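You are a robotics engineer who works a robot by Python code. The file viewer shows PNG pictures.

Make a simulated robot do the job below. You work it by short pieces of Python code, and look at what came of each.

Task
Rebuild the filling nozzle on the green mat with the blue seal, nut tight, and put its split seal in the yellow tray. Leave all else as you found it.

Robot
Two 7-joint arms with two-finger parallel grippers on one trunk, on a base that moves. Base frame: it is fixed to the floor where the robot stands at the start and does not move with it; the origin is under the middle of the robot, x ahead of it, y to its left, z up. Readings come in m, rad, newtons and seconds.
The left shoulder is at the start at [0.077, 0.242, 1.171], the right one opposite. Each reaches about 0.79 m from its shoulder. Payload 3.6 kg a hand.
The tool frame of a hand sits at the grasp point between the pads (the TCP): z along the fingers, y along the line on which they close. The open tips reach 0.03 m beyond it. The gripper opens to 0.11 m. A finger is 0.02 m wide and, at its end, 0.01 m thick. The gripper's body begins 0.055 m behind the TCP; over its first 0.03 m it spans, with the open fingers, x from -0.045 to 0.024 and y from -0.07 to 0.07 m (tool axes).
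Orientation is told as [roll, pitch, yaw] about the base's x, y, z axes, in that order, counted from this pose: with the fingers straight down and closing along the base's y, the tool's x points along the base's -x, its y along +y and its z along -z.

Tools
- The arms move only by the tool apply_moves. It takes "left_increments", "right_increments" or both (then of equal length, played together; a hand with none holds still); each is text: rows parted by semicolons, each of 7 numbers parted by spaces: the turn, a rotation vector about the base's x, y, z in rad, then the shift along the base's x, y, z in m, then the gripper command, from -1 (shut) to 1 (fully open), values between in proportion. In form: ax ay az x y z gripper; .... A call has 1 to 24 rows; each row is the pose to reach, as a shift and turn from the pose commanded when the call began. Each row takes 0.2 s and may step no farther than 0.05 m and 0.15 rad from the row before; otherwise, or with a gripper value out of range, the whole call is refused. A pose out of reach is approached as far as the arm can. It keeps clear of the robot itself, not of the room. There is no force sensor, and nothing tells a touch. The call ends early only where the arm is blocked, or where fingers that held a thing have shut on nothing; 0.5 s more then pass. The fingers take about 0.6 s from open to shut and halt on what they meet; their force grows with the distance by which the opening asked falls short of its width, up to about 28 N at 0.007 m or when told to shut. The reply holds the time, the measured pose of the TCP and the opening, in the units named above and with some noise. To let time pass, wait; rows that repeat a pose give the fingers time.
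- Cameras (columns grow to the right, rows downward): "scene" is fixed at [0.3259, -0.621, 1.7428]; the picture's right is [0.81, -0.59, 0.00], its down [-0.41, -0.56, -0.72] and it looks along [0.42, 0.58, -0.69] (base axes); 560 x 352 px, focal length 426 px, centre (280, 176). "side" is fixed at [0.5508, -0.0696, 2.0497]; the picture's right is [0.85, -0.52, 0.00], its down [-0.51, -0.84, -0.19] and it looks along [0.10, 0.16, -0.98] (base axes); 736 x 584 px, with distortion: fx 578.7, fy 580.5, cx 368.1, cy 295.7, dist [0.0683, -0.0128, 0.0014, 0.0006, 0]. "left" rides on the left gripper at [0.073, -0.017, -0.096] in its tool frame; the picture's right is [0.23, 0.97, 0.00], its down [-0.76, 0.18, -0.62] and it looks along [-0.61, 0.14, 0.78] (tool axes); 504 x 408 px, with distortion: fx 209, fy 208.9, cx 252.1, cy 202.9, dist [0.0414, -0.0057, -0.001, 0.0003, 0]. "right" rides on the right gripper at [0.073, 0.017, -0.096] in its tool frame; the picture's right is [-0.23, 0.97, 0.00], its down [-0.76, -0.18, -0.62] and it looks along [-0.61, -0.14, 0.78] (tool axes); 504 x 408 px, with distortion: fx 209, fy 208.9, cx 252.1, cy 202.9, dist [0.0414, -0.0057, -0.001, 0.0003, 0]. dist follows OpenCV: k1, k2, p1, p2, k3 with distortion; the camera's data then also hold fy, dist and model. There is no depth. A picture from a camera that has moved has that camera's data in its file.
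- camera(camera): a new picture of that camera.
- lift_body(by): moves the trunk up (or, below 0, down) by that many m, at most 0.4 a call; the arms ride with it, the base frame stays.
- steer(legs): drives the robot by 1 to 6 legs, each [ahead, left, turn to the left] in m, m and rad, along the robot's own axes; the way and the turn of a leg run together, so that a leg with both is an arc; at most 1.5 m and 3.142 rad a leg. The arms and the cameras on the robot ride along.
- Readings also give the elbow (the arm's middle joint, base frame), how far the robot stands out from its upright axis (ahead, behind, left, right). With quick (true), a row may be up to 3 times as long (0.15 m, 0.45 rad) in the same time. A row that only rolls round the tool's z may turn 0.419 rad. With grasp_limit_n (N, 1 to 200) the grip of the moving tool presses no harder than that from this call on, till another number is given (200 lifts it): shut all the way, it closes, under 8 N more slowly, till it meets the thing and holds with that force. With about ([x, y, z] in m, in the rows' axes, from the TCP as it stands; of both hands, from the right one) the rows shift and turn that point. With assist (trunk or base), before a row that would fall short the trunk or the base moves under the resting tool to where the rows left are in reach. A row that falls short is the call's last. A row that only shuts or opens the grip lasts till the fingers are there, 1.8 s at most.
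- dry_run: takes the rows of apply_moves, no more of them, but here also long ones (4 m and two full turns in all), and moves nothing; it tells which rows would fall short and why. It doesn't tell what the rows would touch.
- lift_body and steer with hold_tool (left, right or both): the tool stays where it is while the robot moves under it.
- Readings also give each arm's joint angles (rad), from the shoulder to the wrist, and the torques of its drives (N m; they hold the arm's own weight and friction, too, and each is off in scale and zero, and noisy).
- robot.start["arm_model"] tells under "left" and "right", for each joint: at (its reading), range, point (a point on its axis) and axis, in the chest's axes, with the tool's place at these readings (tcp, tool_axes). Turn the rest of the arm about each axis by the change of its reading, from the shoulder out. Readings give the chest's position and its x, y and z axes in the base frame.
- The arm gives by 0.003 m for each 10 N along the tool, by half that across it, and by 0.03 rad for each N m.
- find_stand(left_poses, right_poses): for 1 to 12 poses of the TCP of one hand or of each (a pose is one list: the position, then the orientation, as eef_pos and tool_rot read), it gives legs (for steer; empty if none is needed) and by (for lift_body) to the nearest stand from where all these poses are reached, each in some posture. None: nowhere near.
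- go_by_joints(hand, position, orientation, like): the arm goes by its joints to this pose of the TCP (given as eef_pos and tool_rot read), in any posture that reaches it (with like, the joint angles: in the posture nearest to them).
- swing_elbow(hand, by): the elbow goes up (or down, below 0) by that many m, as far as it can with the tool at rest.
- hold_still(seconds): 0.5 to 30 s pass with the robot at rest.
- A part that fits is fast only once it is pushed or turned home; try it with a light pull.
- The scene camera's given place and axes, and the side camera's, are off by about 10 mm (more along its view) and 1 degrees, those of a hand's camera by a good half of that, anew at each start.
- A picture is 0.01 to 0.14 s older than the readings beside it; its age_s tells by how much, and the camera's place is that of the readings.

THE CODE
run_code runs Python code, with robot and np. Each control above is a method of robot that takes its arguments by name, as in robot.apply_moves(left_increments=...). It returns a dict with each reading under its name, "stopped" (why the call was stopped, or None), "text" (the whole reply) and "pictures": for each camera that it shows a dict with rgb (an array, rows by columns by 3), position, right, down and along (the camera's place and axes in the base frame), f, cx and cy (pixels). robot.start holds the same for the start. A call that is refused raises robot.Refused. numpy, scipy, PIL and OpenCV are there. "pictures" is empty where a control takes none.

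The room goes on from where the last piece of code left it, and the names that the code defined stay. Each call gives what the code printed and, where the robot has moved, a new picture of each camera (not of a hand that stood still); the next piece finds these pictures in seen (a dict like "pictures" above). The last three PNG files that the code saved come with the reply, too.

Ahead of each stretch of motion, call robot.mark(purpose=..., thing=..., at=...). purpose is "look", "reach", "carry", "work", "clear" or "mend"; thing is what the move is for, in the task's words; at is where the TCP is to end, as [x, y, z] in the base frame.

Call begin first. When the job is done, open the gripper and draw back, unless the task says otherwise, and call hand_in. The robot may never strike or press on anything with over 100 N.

Request:
begin()

```text
The code runs in /workdir/runs/start0.
clock: 0.0
left_eef_pos: [0.3096, 0.4777, 1.0919]
left_tool_rot: [0.0, 0.001, 0.002]
left_opening: 0.11
left_joint angles: [-0.862, 1.405, 1.482, 2.101, 2.861, -2.676, 1.532]
left_joint torques: [2.89, 6.16, 8.08, -0.72, 0.02, -0.02, -0.02]
left_elbow: [0.0569, 0.556, 1.1577]
right_eef_pos: [0.3446, 0.0502, 1.2183]
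right_tool_rot: [0.0, 0.003, 0.001]
right_opening: 0.1101
right_joint angles: [2.412, 0.075, -1.515, 1.592, -1.56, 2.021, -2.251]
right_joint torques: [10.42, 2.67, 6.53, -3.57, 0.01, -0.03, 0.03]
right_elbow: [0.32, -0.2378, 1.3702]
trunk travel left (down, up): [-0.287, 0.476]
robot x, y, heading: [0.0011, -0.0046, 0.0]
stands out: [0.406, 0.27, 0.615, 0.304]
chest position: [0.0581, 0.0002, 1.1727]
chest axes: [[0.9871, 0.0, -0.16], [0.0, 1.0, -0.0002], [0.16, 0.0002, 0.9871]]
at 0 s; pictures: scene, right, left, side
```

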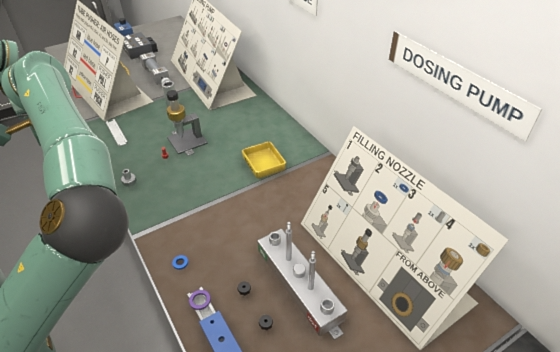

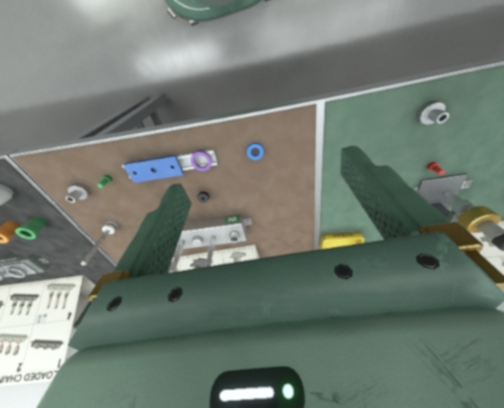

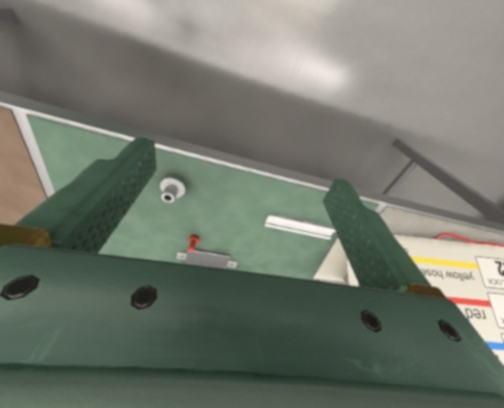

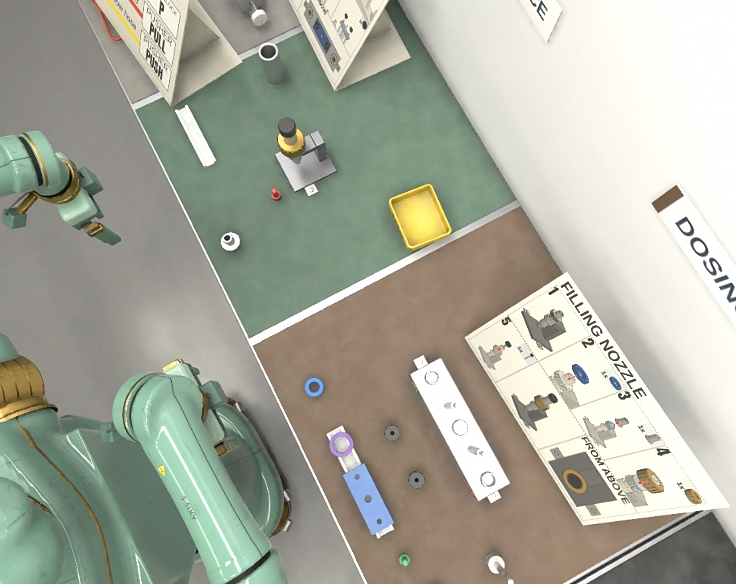

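```python
from PIL import Image
import cv2
S=robot.start
print(S.keys())
P=S['pictures']
for k,v in P.items():
    print(k,{a:(b if a!='rgb' else b.shape) for a,b in v.items()})
def crop(pic,box,scale,name):
    im=Image.fromarray(np.asarray(pic['rgb']).astype(np.uint8)).crop(box)
    im=im.resize((im.width*scale,im.height*scale),Image.LANCZOS); im.save(name)
crop(P['scene'],(290,115,520,352),5,'a.png')
crop(P['side'],(455,260,736,540),4,'b.png')
crop(P['side'],(160,30,360,270),5,'c.png')
print(S['arm_model'])
```

```text
dict_keys(['stopped', 'text', 'clock', 'left_eef_pos', 'left_tool_rot', 'left_opening', 'left_joint angles', 'left_joint torques', 'left_elbow', 'right_eef_pos', 'right_tool_rot', 'right_opening', 'right_joint angles', 'right_joint torques', 'right_elbow', 'trunk travel left (down, up)', 'robot x, y, heading', 'stands out', 'chest position', 'chest axes', 'pictures', 'arm_model'])
scene {'position': array([ 0.3259, -0.621 ,  1.7428]), 'right': array([ 0.8086, -0.5883,  0.    ]), 'down': array([-0.4069, -0.5593, -0.7222]), 'along': array([ 0.4249,  0.584 , -0.6917]), 'f': 425.7, 'cx': 280.0, 'cy': 176.0, 'age_s': 0.023, 'rgb': (352, 560, 3)}
right {'position': array([0.2717, 0.0677, 1.3145]), 'right': array([ 0.2266,  0.974 , -0.0013]), 'down': array([ 0.7631, -0.1766,  0.6216]), 'along': array([ 0.6052, -0.1418, -0.7834]), 'f': 209.0, 'cx': 252.1, 'cy': 202.9, 'fy': 208.9, 'dist': array([ 0.0414, -0.0057, -0.001 ,  0.0003,  0.    ]), 'model': 'radial', 'age_s': 0.041, 'rgb': (408, 504, 3)}
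left {'position': array([0.2387, 0.46  , 1.1868]), 'right': array([-2.298e-01,  9.733e-01,  9.000e-04]), 'down': array([0.7611, 0.1792, 0.6235]), 'along': array([ 0.6066,  0.144 , -0.7819]), 'f': 209.0, 'cx': 252.1, 'cy': 202.9, 'fy': 208.9, 'dist': array([ 0.0414, -0.0057, -0.001 ,  0.0003,  0.    ]), 'model': 'radial', 'age_s': 0.034, 'rgb': (408, 504, 3)}
side {'position': array([ 0.5508, -0.0696,  2.0497]), 'right': array([ 0.8516, -0.5243,  0.    ]), 'down': array([-0.5148, -0.8361, -0.1895]), 'along': array([ 0.0993,  0.1613, -0.9819]), 'f': 578.7, 'cx': 368.1, 'cy': 295.7, 'fy': 580.5, 'dist': array([ 0.0683, -0.0128,  0.0014,  0.0006,  0.    ]), 'model': 'radial', 'age_s': 0.042, 'rgb': (584, 736, 3)}
{'left': {'at': [-0.86237, 1.40534, 1.48248, 2.10138, 2.8599, -2.67576, 1.5331], 'range': [[-1.15192, 2.96706], [-0.40143, 2.56563], [-2.56563, 2.56563], [0.03491, 2.51327], [-2.86234, 2.86234], [-2.86234, 2.86234], [-3.00197, 3.00197]], 'point': [[0.0195, 0.1734, 0.0002], [0.0195, 0.2414, 0.0003], [0.0078, 0.3337, -0.0098], [0.0039, 0.5539, -0.0164], [0.0823, 0.5482, 0.0398], [0.2303, 0.4781, 0.1472], [0.2392, 0.4782, 0.0929]], 'axis': [[0.0, -1.0, -0.0002], [0.6509, 0.0002, -0.7591], [0.1251, -0.9864, 0.107], [0.5823, -0.0143, -0.8129], [-0.7561, 0.3578, -0.5479], [-0.9344, -0.0339, 0.3546], [-0.1607, -0.0013, 0.987]], 'slides': [False, False, False, False, False, False, False], 'tcp': [0.2609, 0.4784, -0.0404], 'tool_axes': [[-0.987, -0.0007, -0.1607], [-0.0009, 1.0, 0.0011], [0.1607, 0.0013, -0.987]]}, 'right': {'at': [2.4117, 0.07453, -1.51582, 1.59174, -1.56015, 2.02127, -2.2513], 'range': [[-1.15192, 2.96706], [-0.40143, 2.56563], [-2.56563, 2.56563], [0.03491, 2.51327], [-2.86234, 2.86234], [-2.86234, 2.86234], [-3.00197, 3.00197]], 'point': [[0.0195, -0.174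, 0.0002], [0.0195, -0.242, 0.0001], [0.0817, -0.249, 0.0697], [0.2271, -0.2363, 0.2348], [0.246, -0.1459, 0.2636], [0.2449, 0.0493, 0.2786], [0.2537, 0.0493, 0.2243]], 'axis': [[0.0, -1.0, -0.0002], [0.7455, 0.0002, -0.6665], [0.6646, -0.0747, 0.7434], [-0.7471, -0.0551, 0.6624], [-0.0054, 0.997, 0.0768], [-0.5851, 0.5447, -0.6008], [0.1592, 0.0003, -0.9872]], 'slides': [False, False, False, False, False, False, False], 'tcp': [0.2752, 0.0494, 0.091], 'tool_axes': [[-0.9872, -0.0004, -0.1592], [-0.0004, 1.0, 0.0003], [0.1592, 0.0003, -0.9872]]}}
at 0 s; pictures: a.png, b.png, c.png
```

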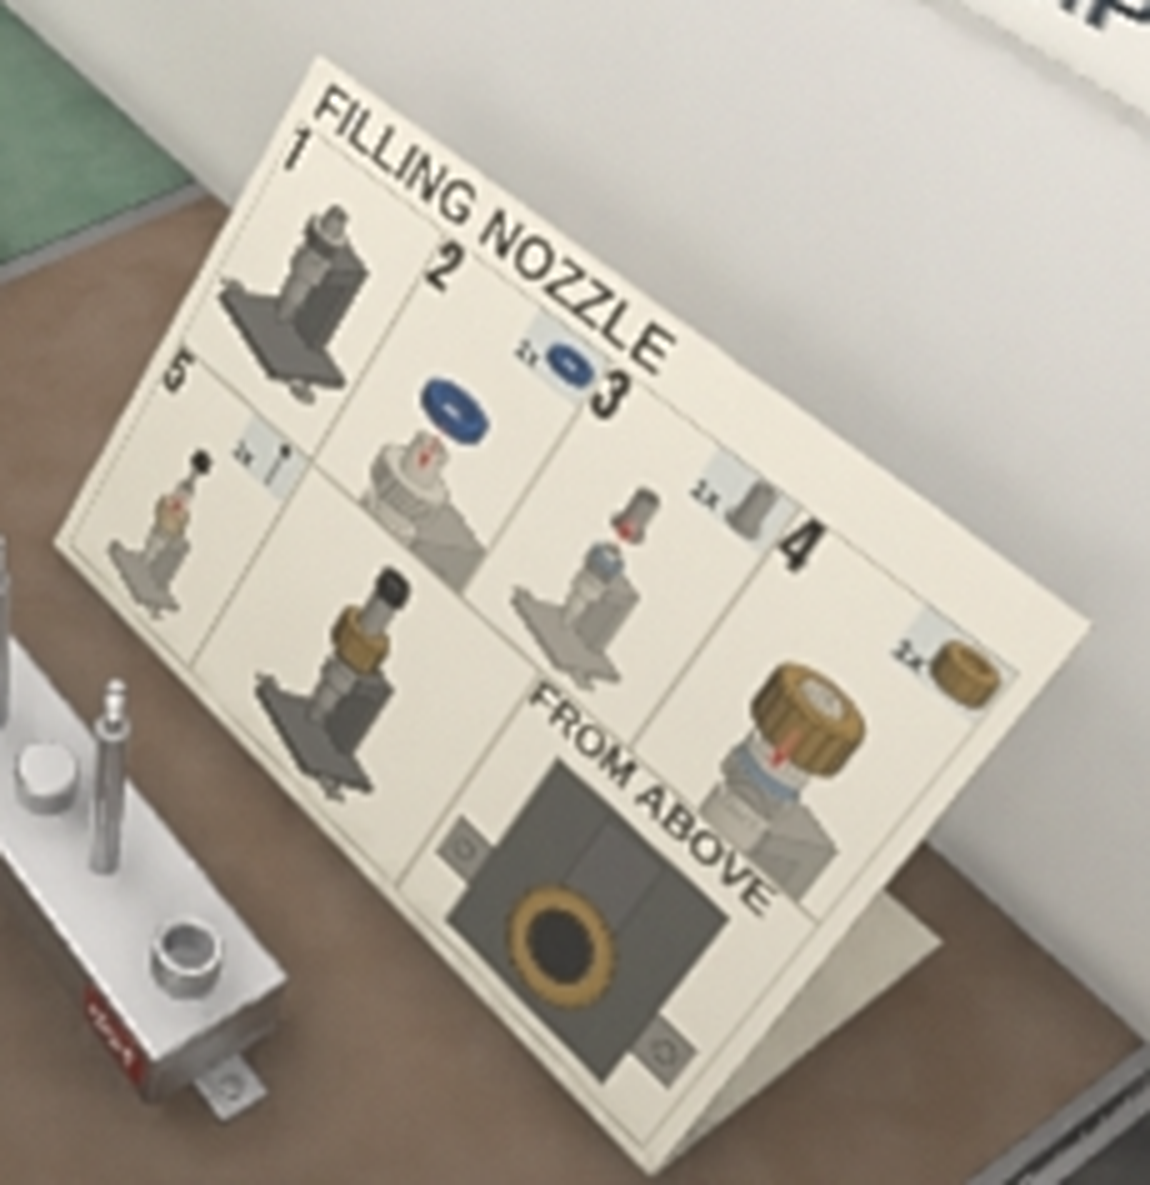

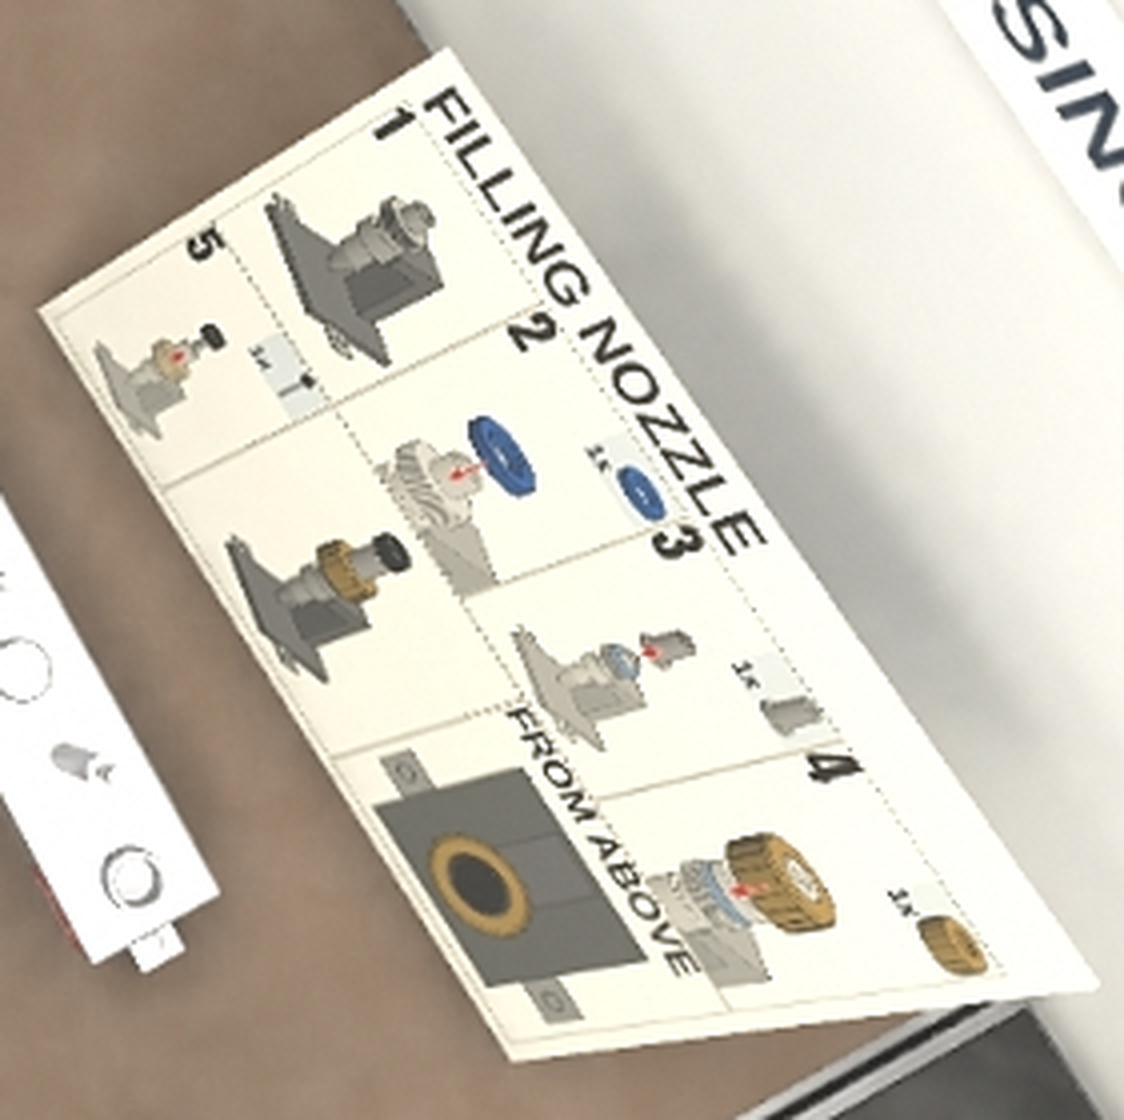

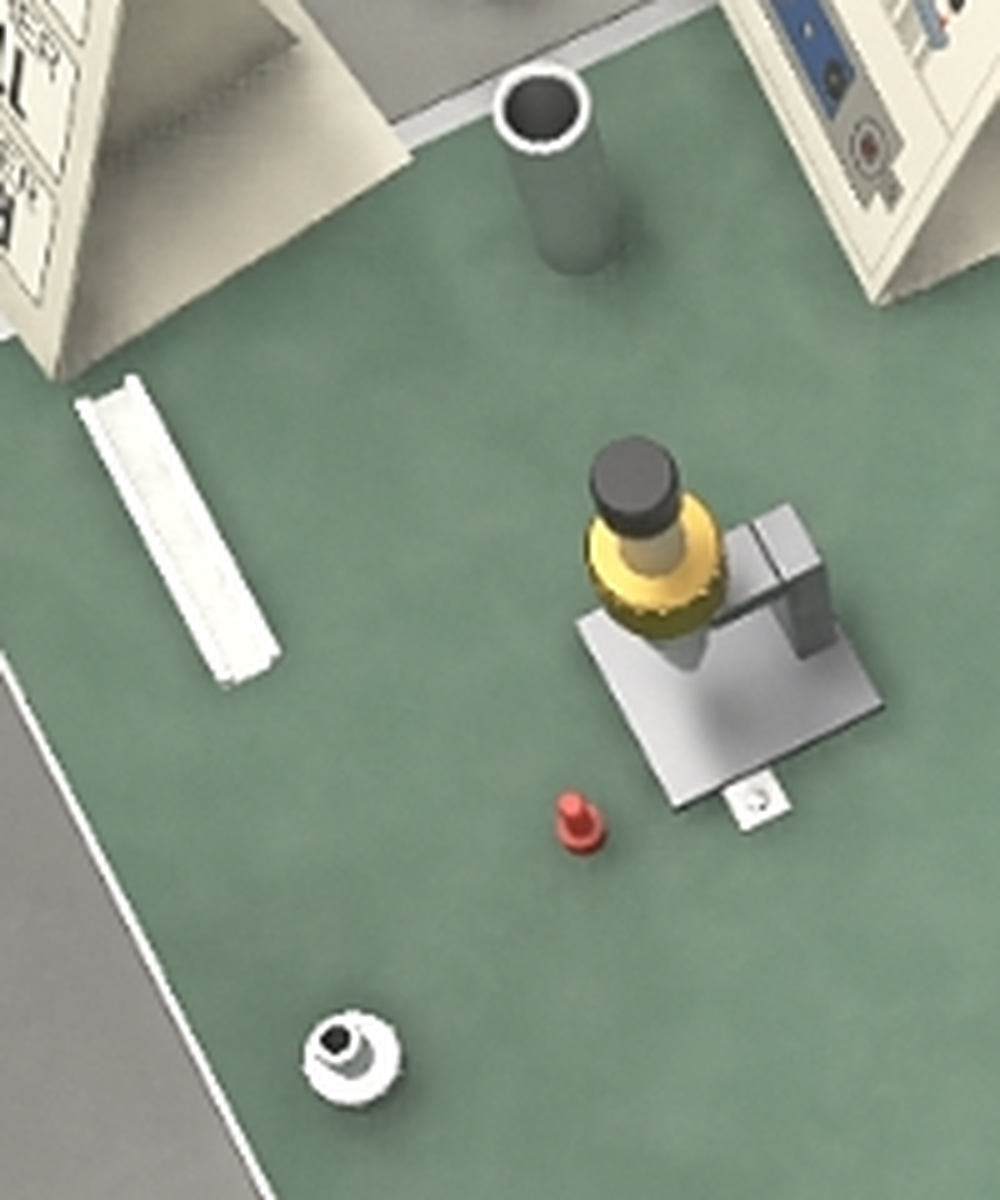

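```python
def grab(cam,n=6):
    acc=None
    for i in range(n):
        r=robot.camera(camera=cam)
        p=r['pictures'][cam]
        a=np.asarray(p['rgb']).astype(float)
        acc=a if acc is None else acc+a
    p=dict(p); p['rgb']=np.clip(acc/n,0,255)
    return p
sc0=grab('scene'); sd0=grab('side'); r0=grab('right',3); l0=grab('left',3)
crop(sc0,(95,55,235,200),8,'a.png')
crop(r0,(390,80,504,270),6,'b.png')
crop(sd0,(280,340,540,584),4,'c.png')
print(robot.camera(camera='scene')['text'])
```

```text
taken
at 0 s; pictures: a.png, b.png, c.png
```

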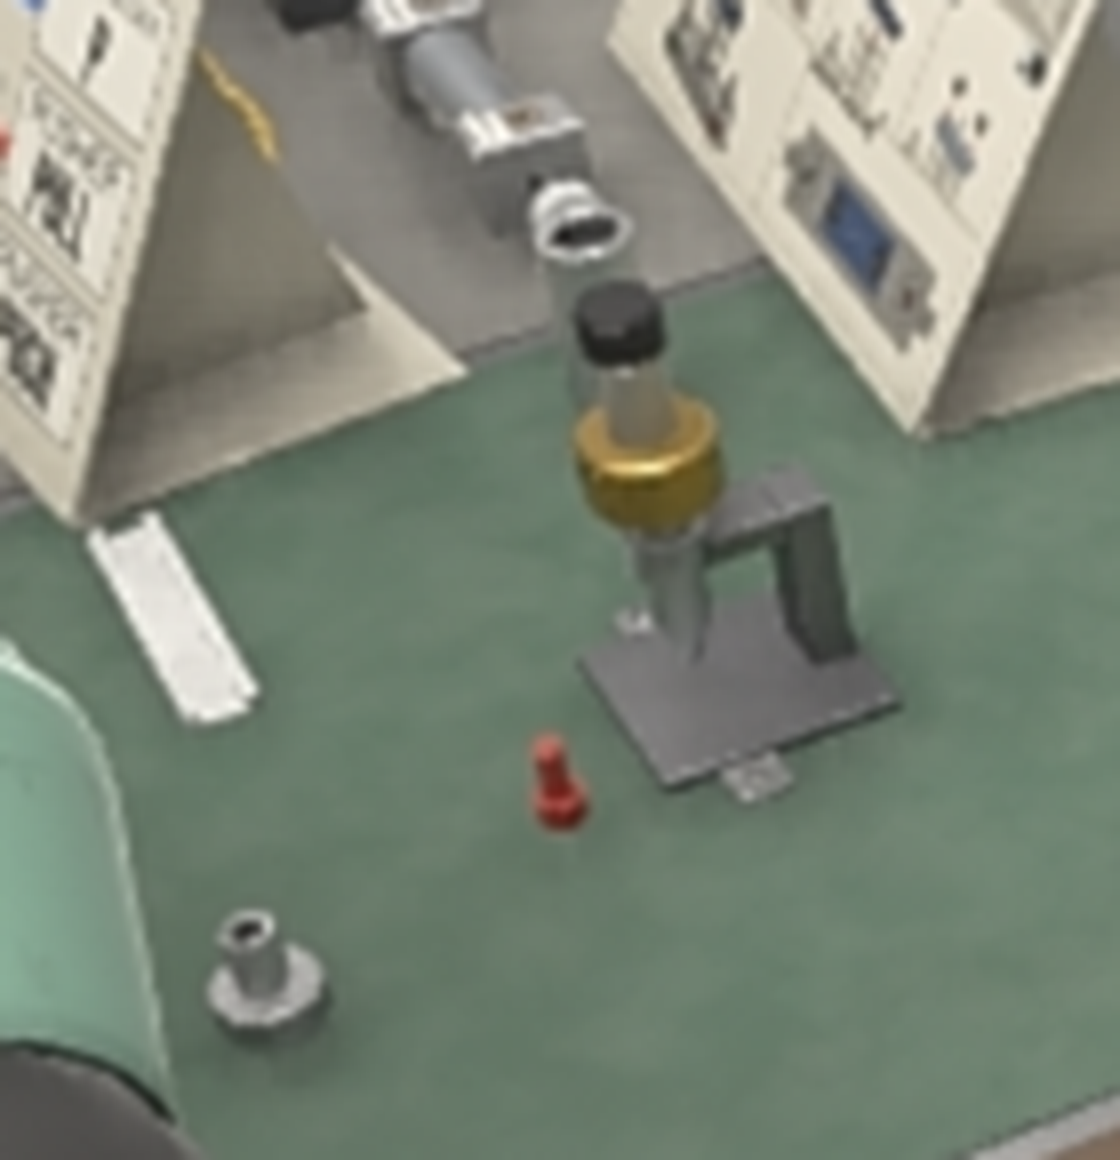

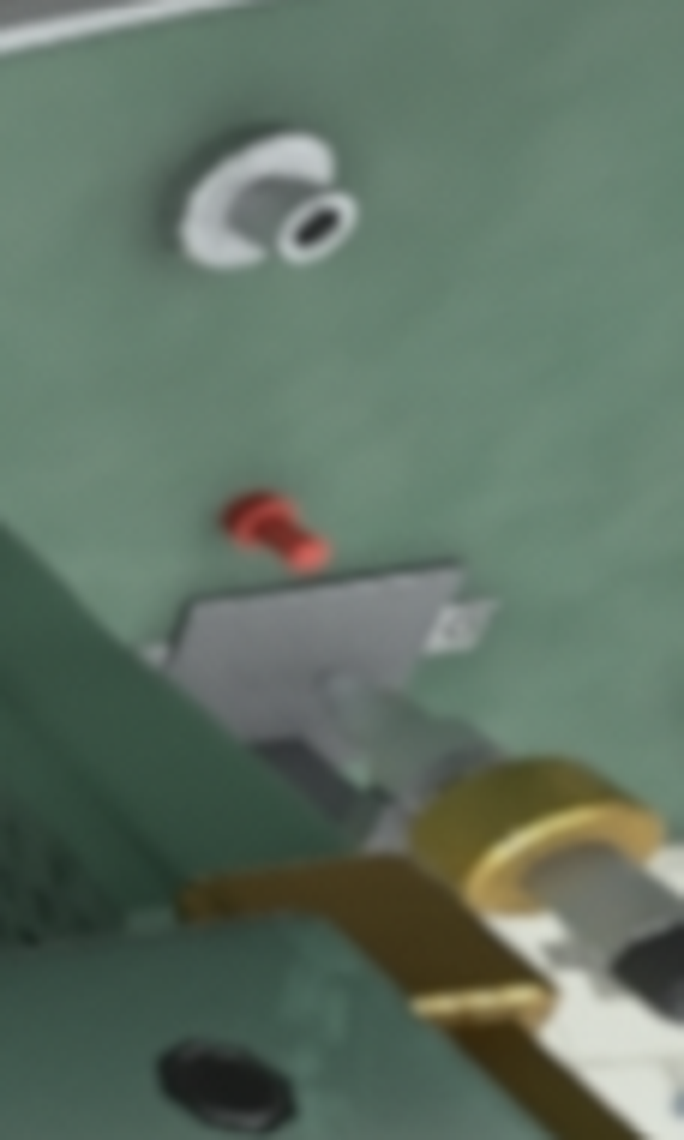

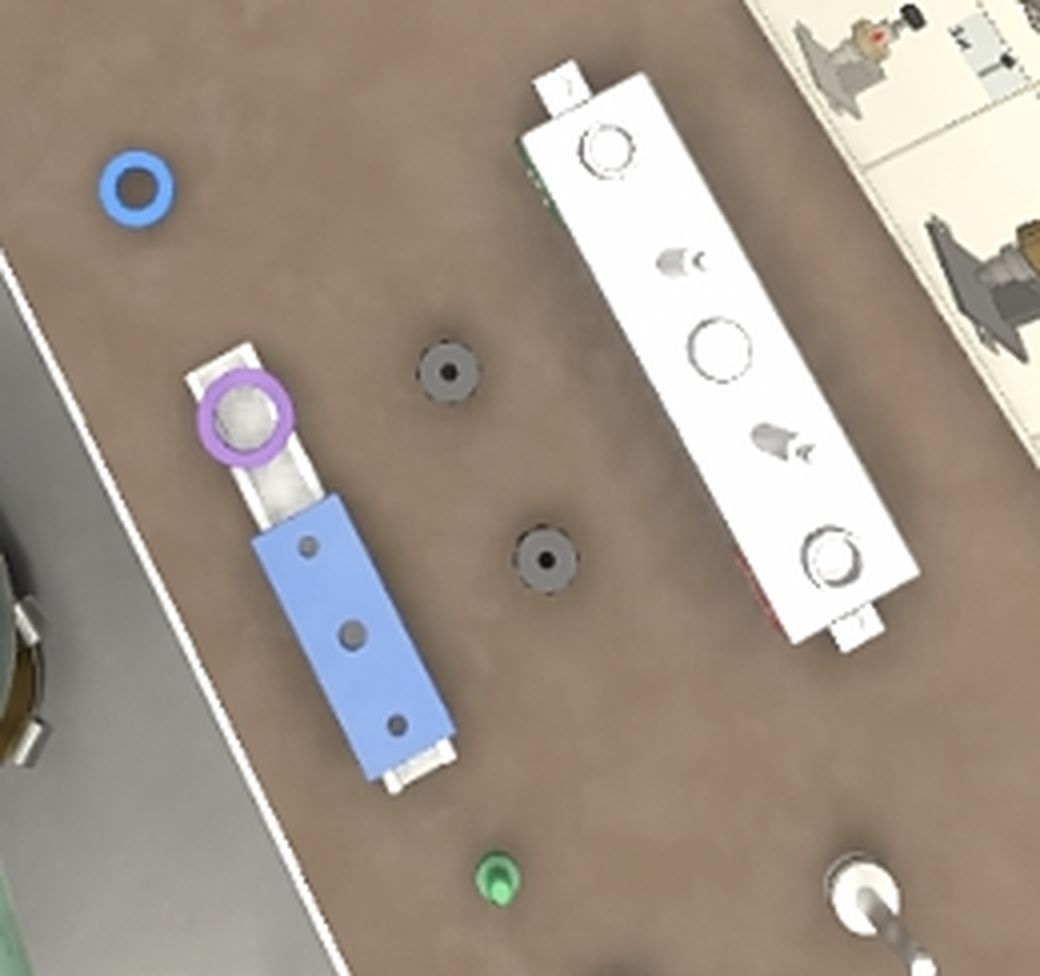

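```python
from PIL import ImageDraw
from scipy.spatial.transform import Rotation as Rot
from scipy.optimize import least_squares
def cam_R(p): return np.array([p['right'],p['down'],p['along']],float)
def Kd(p):
    K=np.array([[p['f'],0,p['cx']],[0,p.get('fy',p['f']),p['cy']],[0,0,1.]])
    d=np.array(p.get('dist',np.zeros(5)),float)
    return K,d
def proj(p,X):
    X=np.atleast_2d(np.array(X,float)); c=(X-p['position'])@cam_R(p).T
    K,d=Kd(p); x=c[:,0]/c[:,2]; y=c[:,1]/c[:,2]; r2=x*x+y*y
    k=1+d[0]*r2+d[1]*r2**2+d[4]*r2**3
    xd=x*k+2*d[2]*x*y+d[3]*(r2+2*x*x); yd=y*k+d[2]*(r2+2*y*y)+2*d[3]*x*y
    return np.squeeze(np.stack([K[0,0]*xd+K[0,2],K[1,1]*yd+K[1,2]],1))
def ray(p,uv):
    K,d=Kd(p)
    n=cv2.undistortPointsIter(np.array([[uv]],float),K,d,None,None,(3,50,1e-10))[0,0]
    v=cam_R(p).T@np.array([n[0],n[1],1.]); return v/np.linalg.norm(v)
def onz(p,uv,z):
    v=ray(p,uv); return p['position']+v*(z-p['position'][2])/v[2]
def tri(obs):
    A=np.zeros((3,3));b=np.zeros(3)
    for p,uv in obs:
        v=ray(p,uv);M=np.eye(3)-np.outer(v,v);A+=M;b+=M@p['position']
    X=np.linalg.solve(A,b)
    return X,[np.round(proj(p,X)-uv,1) for p,uv in obs]
def gcrop(pic,box,scale,name,step=10,pts=None,lines=None,gain=1.0):
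    a=np.clip(np.asarray(pic['rgb']).astype(float)*gain,0,255).astype(np.uint8)
    im=Image.fromarray(a).crop(box)
    im=im.resize((im.width*scale,im.height*scale),Image.BICUBIC)
    d=ImageDraw.Draw(im)
    f=lambda u,v:((u-box[0]+0.5)*scale,(v-box[1]+0.5)*scale)
    for u in range((box[0]//step+1)*step,box[2],step):
        x=f(u,0)[0]; d.line([(x,0),(x,8)],fill=(255,255,0)); d.text((x+2,8),str(u),fill=(255,255,0))
        for v in range((box[1]//step+1)*step,box[3],step):
            y=f(0,v)[1]; d.ellipse([x-1,y-1,x+1,y+1],fill=(255,255,0))
    for v in range((box[1]//step+1)*step,box[3],step):
        y=f(0,v)[1]; d.line([(0,y),(8,y)],fill=(255,255,0)); d.text((10,y-5),str(v),fill=(255,255,0))
    if pts is not None:
        for q in np.atleast_2d(pts):
            x,y=f(*q); d.line([(x-5,y),(x+5,y)],fill=(255,0,255)); d.line([(x,y-5),(x,y+5)],fill=(255,0,255))
    if lines is not None:
        for L in lines:
            d.line([f(*q) for q in L],fill=(255,0,0))
    im.save(name)
gcrop(sc0,(95,55,305,245),6,'a.png')
gcrop(r0,(60,80,504,270),3,'b.png',20)
gcrop(l0,(0,90,400,290),3,'c.png',20)
```

```text
at 0 s; pictures: a.png, b.png, c.png
```

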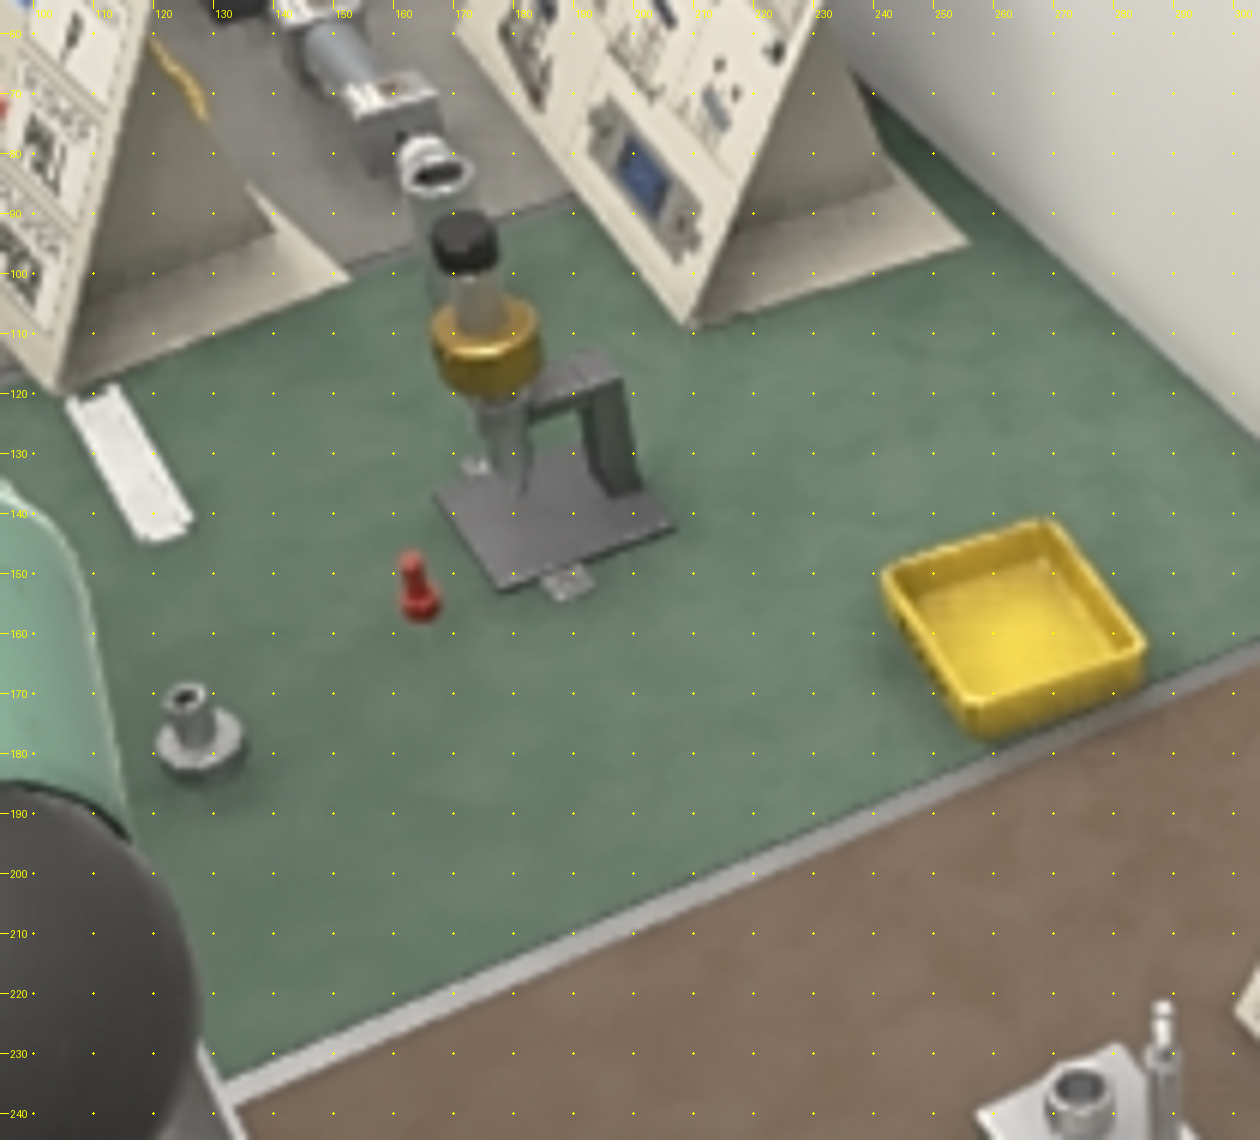

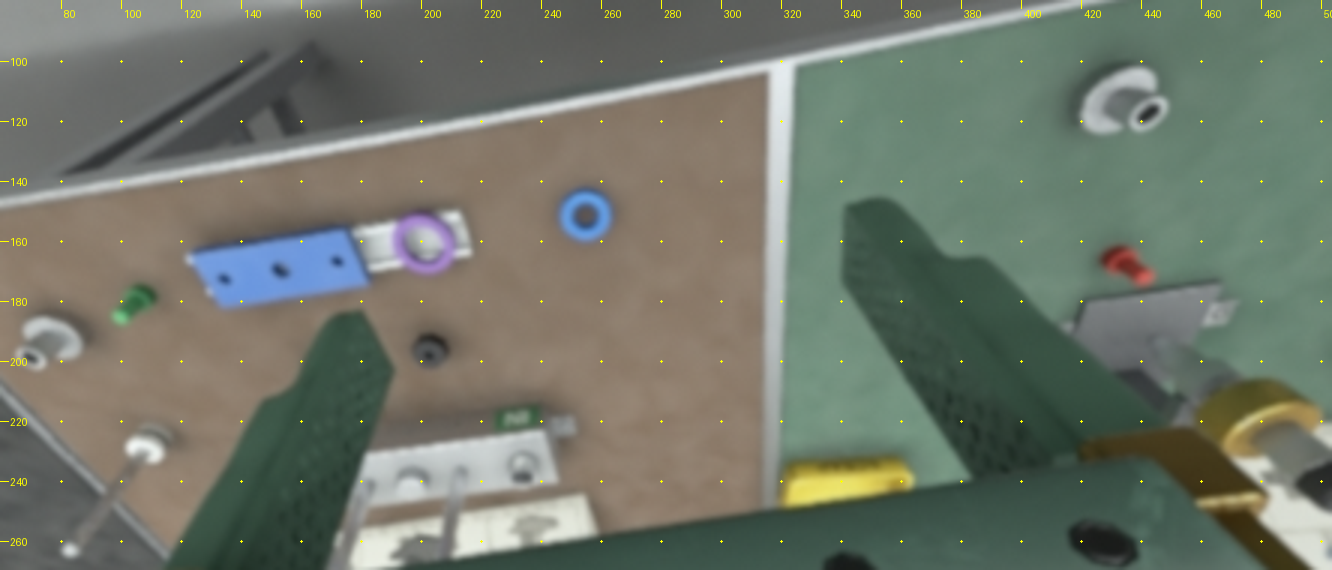

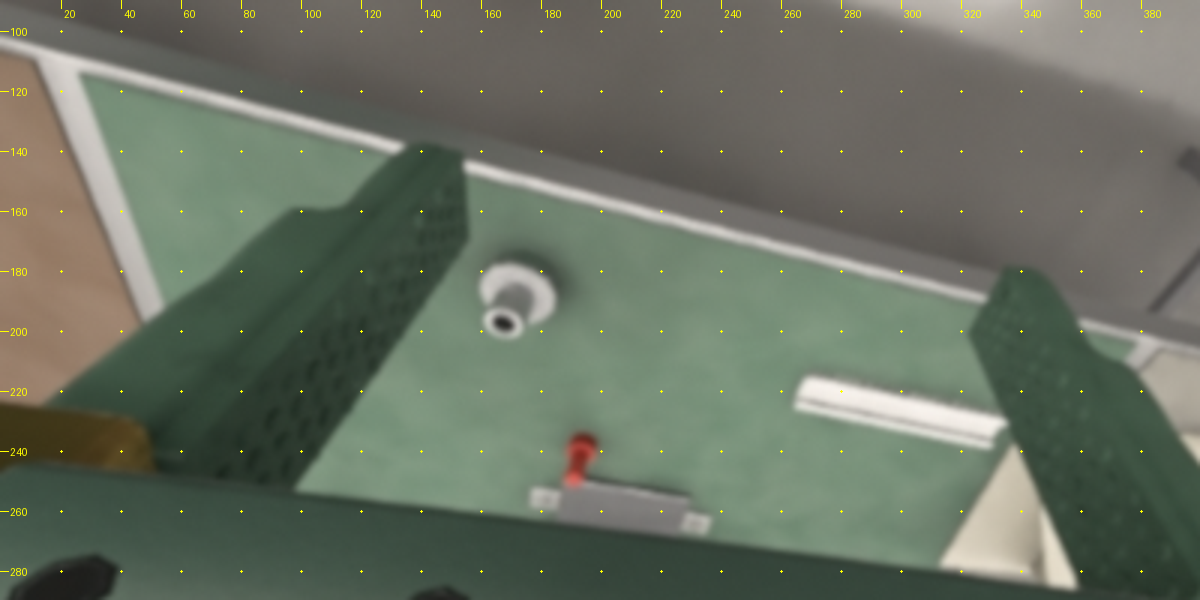

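```python
gcrop(sc0,(120,210,360,352),5,'a.png')
gcrop(sd0,(160,30,470,360),4,'b.png')
gcrop(sd0,(240,330,530,584),4,'c.png')
```

```text
at 0 s; pictures: a.png, b.png, c.png
```

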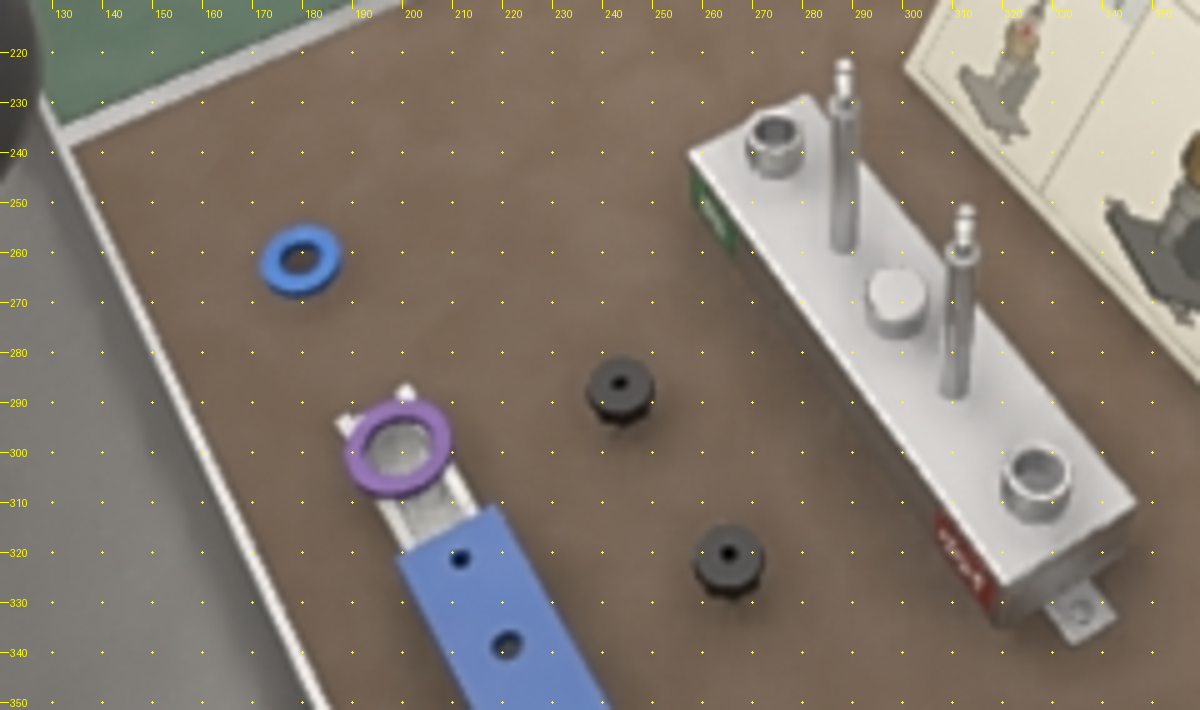

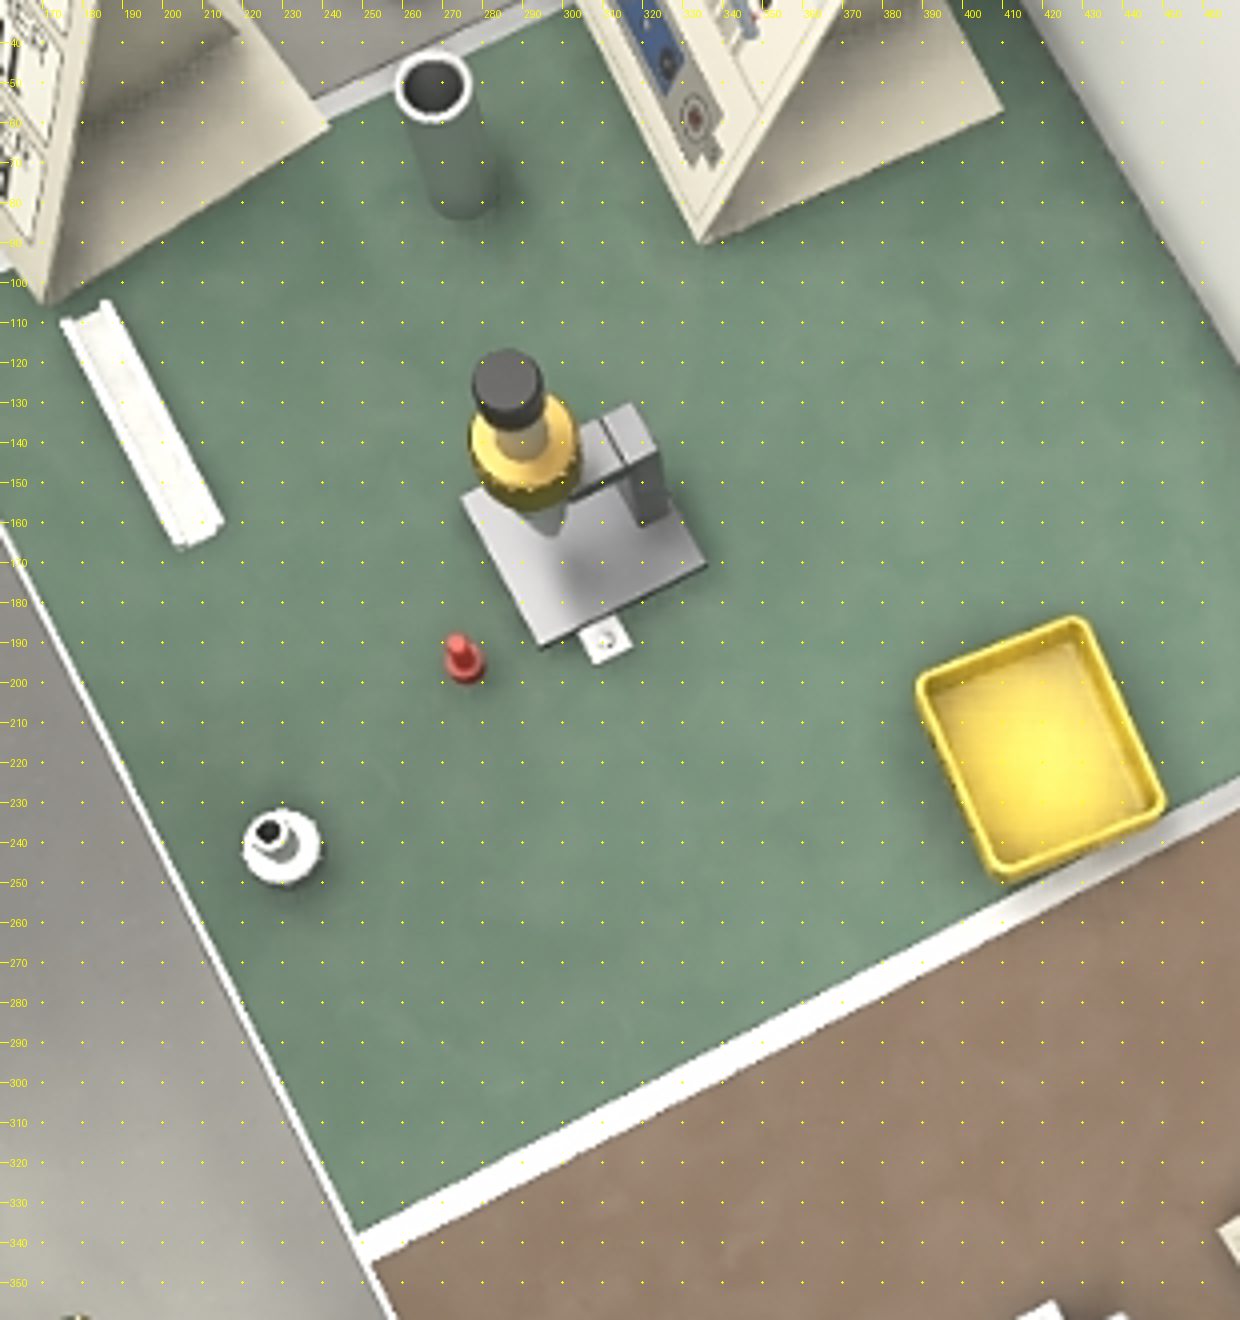

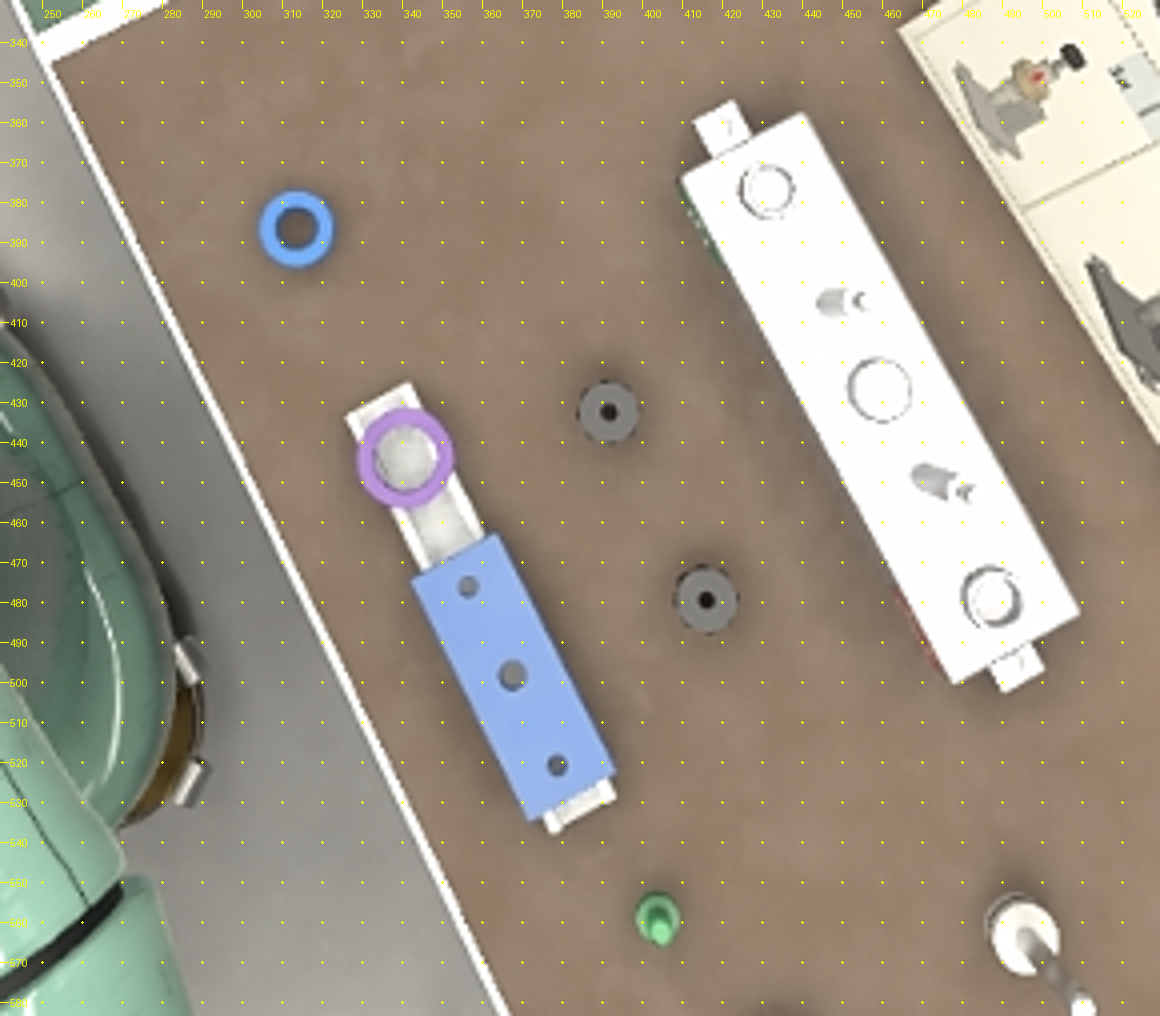

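```python
FR={'sd0':('side',sd0),'sc0':('scene',sc0),'r0':('right',r0),'l0':('left',l0)}
OBS={'sd0':dict(fl=(226.5,237.25),red=(273.5,190.25),pnr=(294.75,191),pnl=(274.75,153.5),pfr=(336.25,170.25),tabr=(310.75,189.25),knob=(286.25,124.5),tube=(267.75,51),gc=(248.75,338),bc=(252.5,345.25),cA=(242,61.25),cB=(410.25,57),cBf=(334.75,90.5),blue=(313.5,386.6),pur=(340.75,443.75),h1=(356.5,476.25),h2=(367.5,498.25),h3=(378.75,520.75),n1=(391.75,432.5),n2=(416,479.5),grn=(404.5,562.5),p1=(410,374),p2=(509.5,482.5),p3=(478.25,500.5),pin=(431.25,377)),
'sc0':dict(fl=(125.3,170.7),red=(163,147.7),pnr=(178,152.7),pnl=(166.8,137),pfr=(207.3,141.8),tabr=(189,151.3),knob=(171.8,93),tube=(167.3,83.2),gc=(131.5,235),bc=(134.2,238.5),cA=(153,100.8),cB=(256.2,94.7),cBf=(209.3,109),blue=(179.5,261.2),pur=(199.1,298.7),h1=(211.5,321.3),h2=(220.9,338.5),n1=(243.5,286.1),n2=(265.3,320.3),p1=(257.1,239.9),p2=(346.9,309.7),p3=(320.3,326.5),pin=(274.3,235.7)),
'r0':dict(fl=(442.2,117.2),red=(440.8,171.5),pnr=(421.5,179.8),pnl=(466.5,173.8),gc=(324.5,101.8),bc=(315.8,103.5),blue=(254.8,151.5),pur=(200.8,160.8),h1=(171.8,166.5),h2=(152.8,169.5),h3=(134.2,172.5),n1=(202.5,196.8),grn=(99.5,185.2),pin=(233.8,235.8)),
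'l0':dict(fl=(167.2,197.2),red=(190.5,249.5),pnl=(229.5,255.2),tabr=(181.2,255.8),gc=(25.5,113.2),bc=(11.5,109.5))}
CAMS=['side','scene','right','left']
CORR={c:np.zeros(6) for c in CAMS}
def fix(p,cam,c=None):
    c=CORR[cam] if c is None else c
    R=cam_R(p); q=dict(p)
    q['position']=np.array(p['position'])+R.T@c[3:]
    R2=Rot.from_rotvec(c[:3]).as_matrix()@R
    q['right'],q['down'],q['along']=R2
    return q
LM={}
KNOWN={}
def BA(verbose=True):
    global CORR,LM
    cnt={}
    for f in OBS:
        for n in OBS[f]: cnt[n]=cnt.get(n,0)+1
    names=[n for n in cnt if cnt[n]>=2 or n in KNOWN]
    X0=[KNOWN[n][0] if n in KNOWN else tri([(fix(FR[f][1],FR[f][0]),OBS[f][n]) for f in OBS if n in OBS[f]])[0] for n in names]
    x0=np.concatenate([CORR[c] for c in CAMS]+X0)
    def res(x,show=False):
        C={c:x[6*i:6*i+6] for i,c in enumerate(CAMS)}; X=dict(zip(names,x[24:].reshape(-1,3))); r=[]
        for c in CAMS:
            s=1 if c in('side','scene') else .55
            r+=list(C[c][:3]/(0.012*s))+list(C[c][3:]/(np.array([.007,.007,.012])*s))
        for f in OBS:
            p=fix(FR[f][1],FR[f][0],C[FR[f][0]]); ns=[n for n in OBS[f] if n in X]
            if not ns: continue
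            e=np.atleast_2d(proj(p,[X[n] for n in ns]))-np.array([OBS[f][n] for n in ns])
            if show: print(f,'rms',np.sqrt((e**2).mean()).round(2),{n:ee.round(1).tolist() for n,ee in zip(ns,e) if abs(ee).max()>1})
            r+=list(e.ravel()/0.5)
        for a,b,s in [('gc','bc',.0005),('gc','cA',.002),('gc','cB',.002),('pnr','pnl',.0003),('pnr','pfr',.0003),('h1','h3',.0005),('p1','p2',.0005),('p1','p3',.0005)]:
            r.append((X[a][2]-X[b][2])/s)
        for n in KNOWN:
            if n in X: r+=list((X[n]-KNOWN[n][0])/KNOWN[n][1])
        return np.array(r)
    s=least_squares(res,x0,loss='soft_l1',f_scale=2,x_scale=0.01)
    CORR={c:s.x[6*i:6*i+6] for i,c in enumerate(CAMS)}; LM=dict(zip(names,s.x[24:].reshape(-1,3)))
    sd=np.sqrt(np.diag(np.linalg.inv(s.jac.T@s.jac)))
    if verbose:
        res(s.x,True)
        for i,c in enumerate(CAMS): print(c,CORR[c].round(4),sd[6*i:6*i+6].round(4))
        for i,n in enumerate(names): print(n,LM[n].round(4),sd[24+3*i:27+3*i].round(4))
np.set_printoptions(suppress=True,linewidth=150)
BA()
```

```text
sd0 rms 0.12 {}
sc0 rms 0.21 {}
r0 rms 0.22 {}
l0 rms 0.17 {}
side [ 0.002   0.0089  0.0023 -0.0022 -0.0001 -0.0079] [0.0049 0.0057 0.0045 0.0056 0.0053 0.0072]
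scene [-0.0003  0.0217 -0.0009 -0.0004 -0.0021  0.0075] [0.0034 0.0051 0.005  0.0053 0.0044 0.0077]
right [ 0.0042  0.0003 -0.0064 -0.0013 -0.0001 -0.0054] [0.0055 0.0042 0.0041 0.003  0.003  0.0048]
left [ 0.0004 -0.0011  0.0002 -0.0004 -0.0001  0.0087] [0.0051 0.0058 0.0047 0.0034 0.0031 0.0053]
fl [0.4701 0.3768 0.9138] [0.0047 0.0035 0.006 ]
red [0.6027 0.4179 0.9055] [0.0055 0.0038 0.0062]
pnr [0.642  0.407  0.8733] [0.0059 0.004  0.0065]
pnl [0.6477 0.5029 0.8733] [0.0061 0.0045 0.0065]
pfr [0.7425 0.4005 0.8733] [0.0065 0.0042 0.0065]
tabr [0.6736 0.3927 0.8731] [0.006  0.004  0.0066]
knob [0.6797 0.4544 1.0532] [0.0057 0.0045 0.006 ]
tube [0.7401 0.6615 0.9628] [0.0068 0.0065 0.0073]
gc [0.4028 0.1814 0.8709] [0.0044 0.0031 0.0063]
bc [0.4024 0.1653 0.8708] [0.0044 0.0032 0.0063]
cA [0.6948 0.731  0.8711] [0.0069 0.0065 0.0067]
cB [1.0212 0.5431 0.8704] [0.0091 0.0059 0.0065]
cBf [0.8359 0.5626 0.8715] [0.0076 0.0059 0.0077]
blue [0.4672 0.0266 0.8797] [0.0045 0.0035 0.0061]
pur [ 0.4579 -0.0966  0.8869] [0.0045 0.0039 0.006 ]
h1 [ 0.4536 -0.1636  0.8935] [0.0044 0.0043 0.0059]
h2 [ 0.451  -0.2086  0.8934] [0.0045 0.0045 0.0059]
h3 [ 0.4485 -0.2534  0.8935] [0.0045 0.0049 0.0059]
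n1 [ 0.5539 -0.13    0.8903] [0.0048 0.0042 0.0059]
n2 [ 0.548  -0.2279  0.8912] [0.0049 0.0048 0.0061]
grn [ 0.4532 -0.3345  0.9124] [0.0046 0.0054 0.0062]
p1 [ 0.6424 -0.0536  0.9141] [0.0052 0.004  0.0056]
p2 [ 0.6949 -0.3189  0.9141] [0.0056 0.0055 0.0056]
p3 [ 0.6267 -0.3153  0.9141] [0.0052 0.0054 0.0056]
pin [ 0.6738 -0.0796  0.93  ] [0.0053 0.0041 0.0059]
at 0 s; pictures: none, as the robot has not moved
```

```python
def circ(c,r,z,n=40):
    t=np.linspace(0,2*np.pi,n); return np.stack([c[0]+r*np.cos(t),c[1]+r*np.sin(t),np.full(n,z)],1)
N=LM['knob'][:2]
cs=[circ(N,.015,1.053),circ(N,.015,1.035),circ(N,.026,0.998),circ(N,.026,0.972),circ(N,.0125,0.998),circ(LM['tube'],.0195,.963),circ(LM['tube'],.015,.963),circ(LM['tube'],.0195,.871)]
a=fix(sd0,'side'); b=fix(sc0,'scene')
gcrop(sd0,(245,35,345,200),8,'a.png',lines=[proj(a,c) for c in cs])
gcrop(sc0,(145,70,215,160),12,'b.png',lines=[proj(b,c) for c in cs])
# flatten the card
src=np.array([(290+318/5,115+55/5),(290+1092/5,115+625/5),(290+650/5,115+1177/5),(290+55/5,115+545/5)],np.float32)-.5
dst=np.array([(0,0),(1200,0),(1200,800),(0,800)],np.float32)
w1=cv2.warpPerspective(sc0['rgb'].astype(np.uint8),cv2.getPerspectiveTransform(src,dst),(1200,800),flags=cv2.INTER_LANCZOS4)
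src=np.array([(455+447/4,260+47/4),(455+1098/4,260+985/4),(455+510/4,260+1062/4),(455+38/4,260+310/4)],np.float32)-.5
w2=cv2.warpPerspective(sd0['rgb'].astype(np.uint8),cv2.getPerspectiveTransform(src,dst),(1200,800),flags=cv2.INTER_LANCZOS4)
Image.fromarray(np.vstack([w1,w2])).save('c.png')
```

```text
at 0 s; pictures: a.png, b.png, c.png
```

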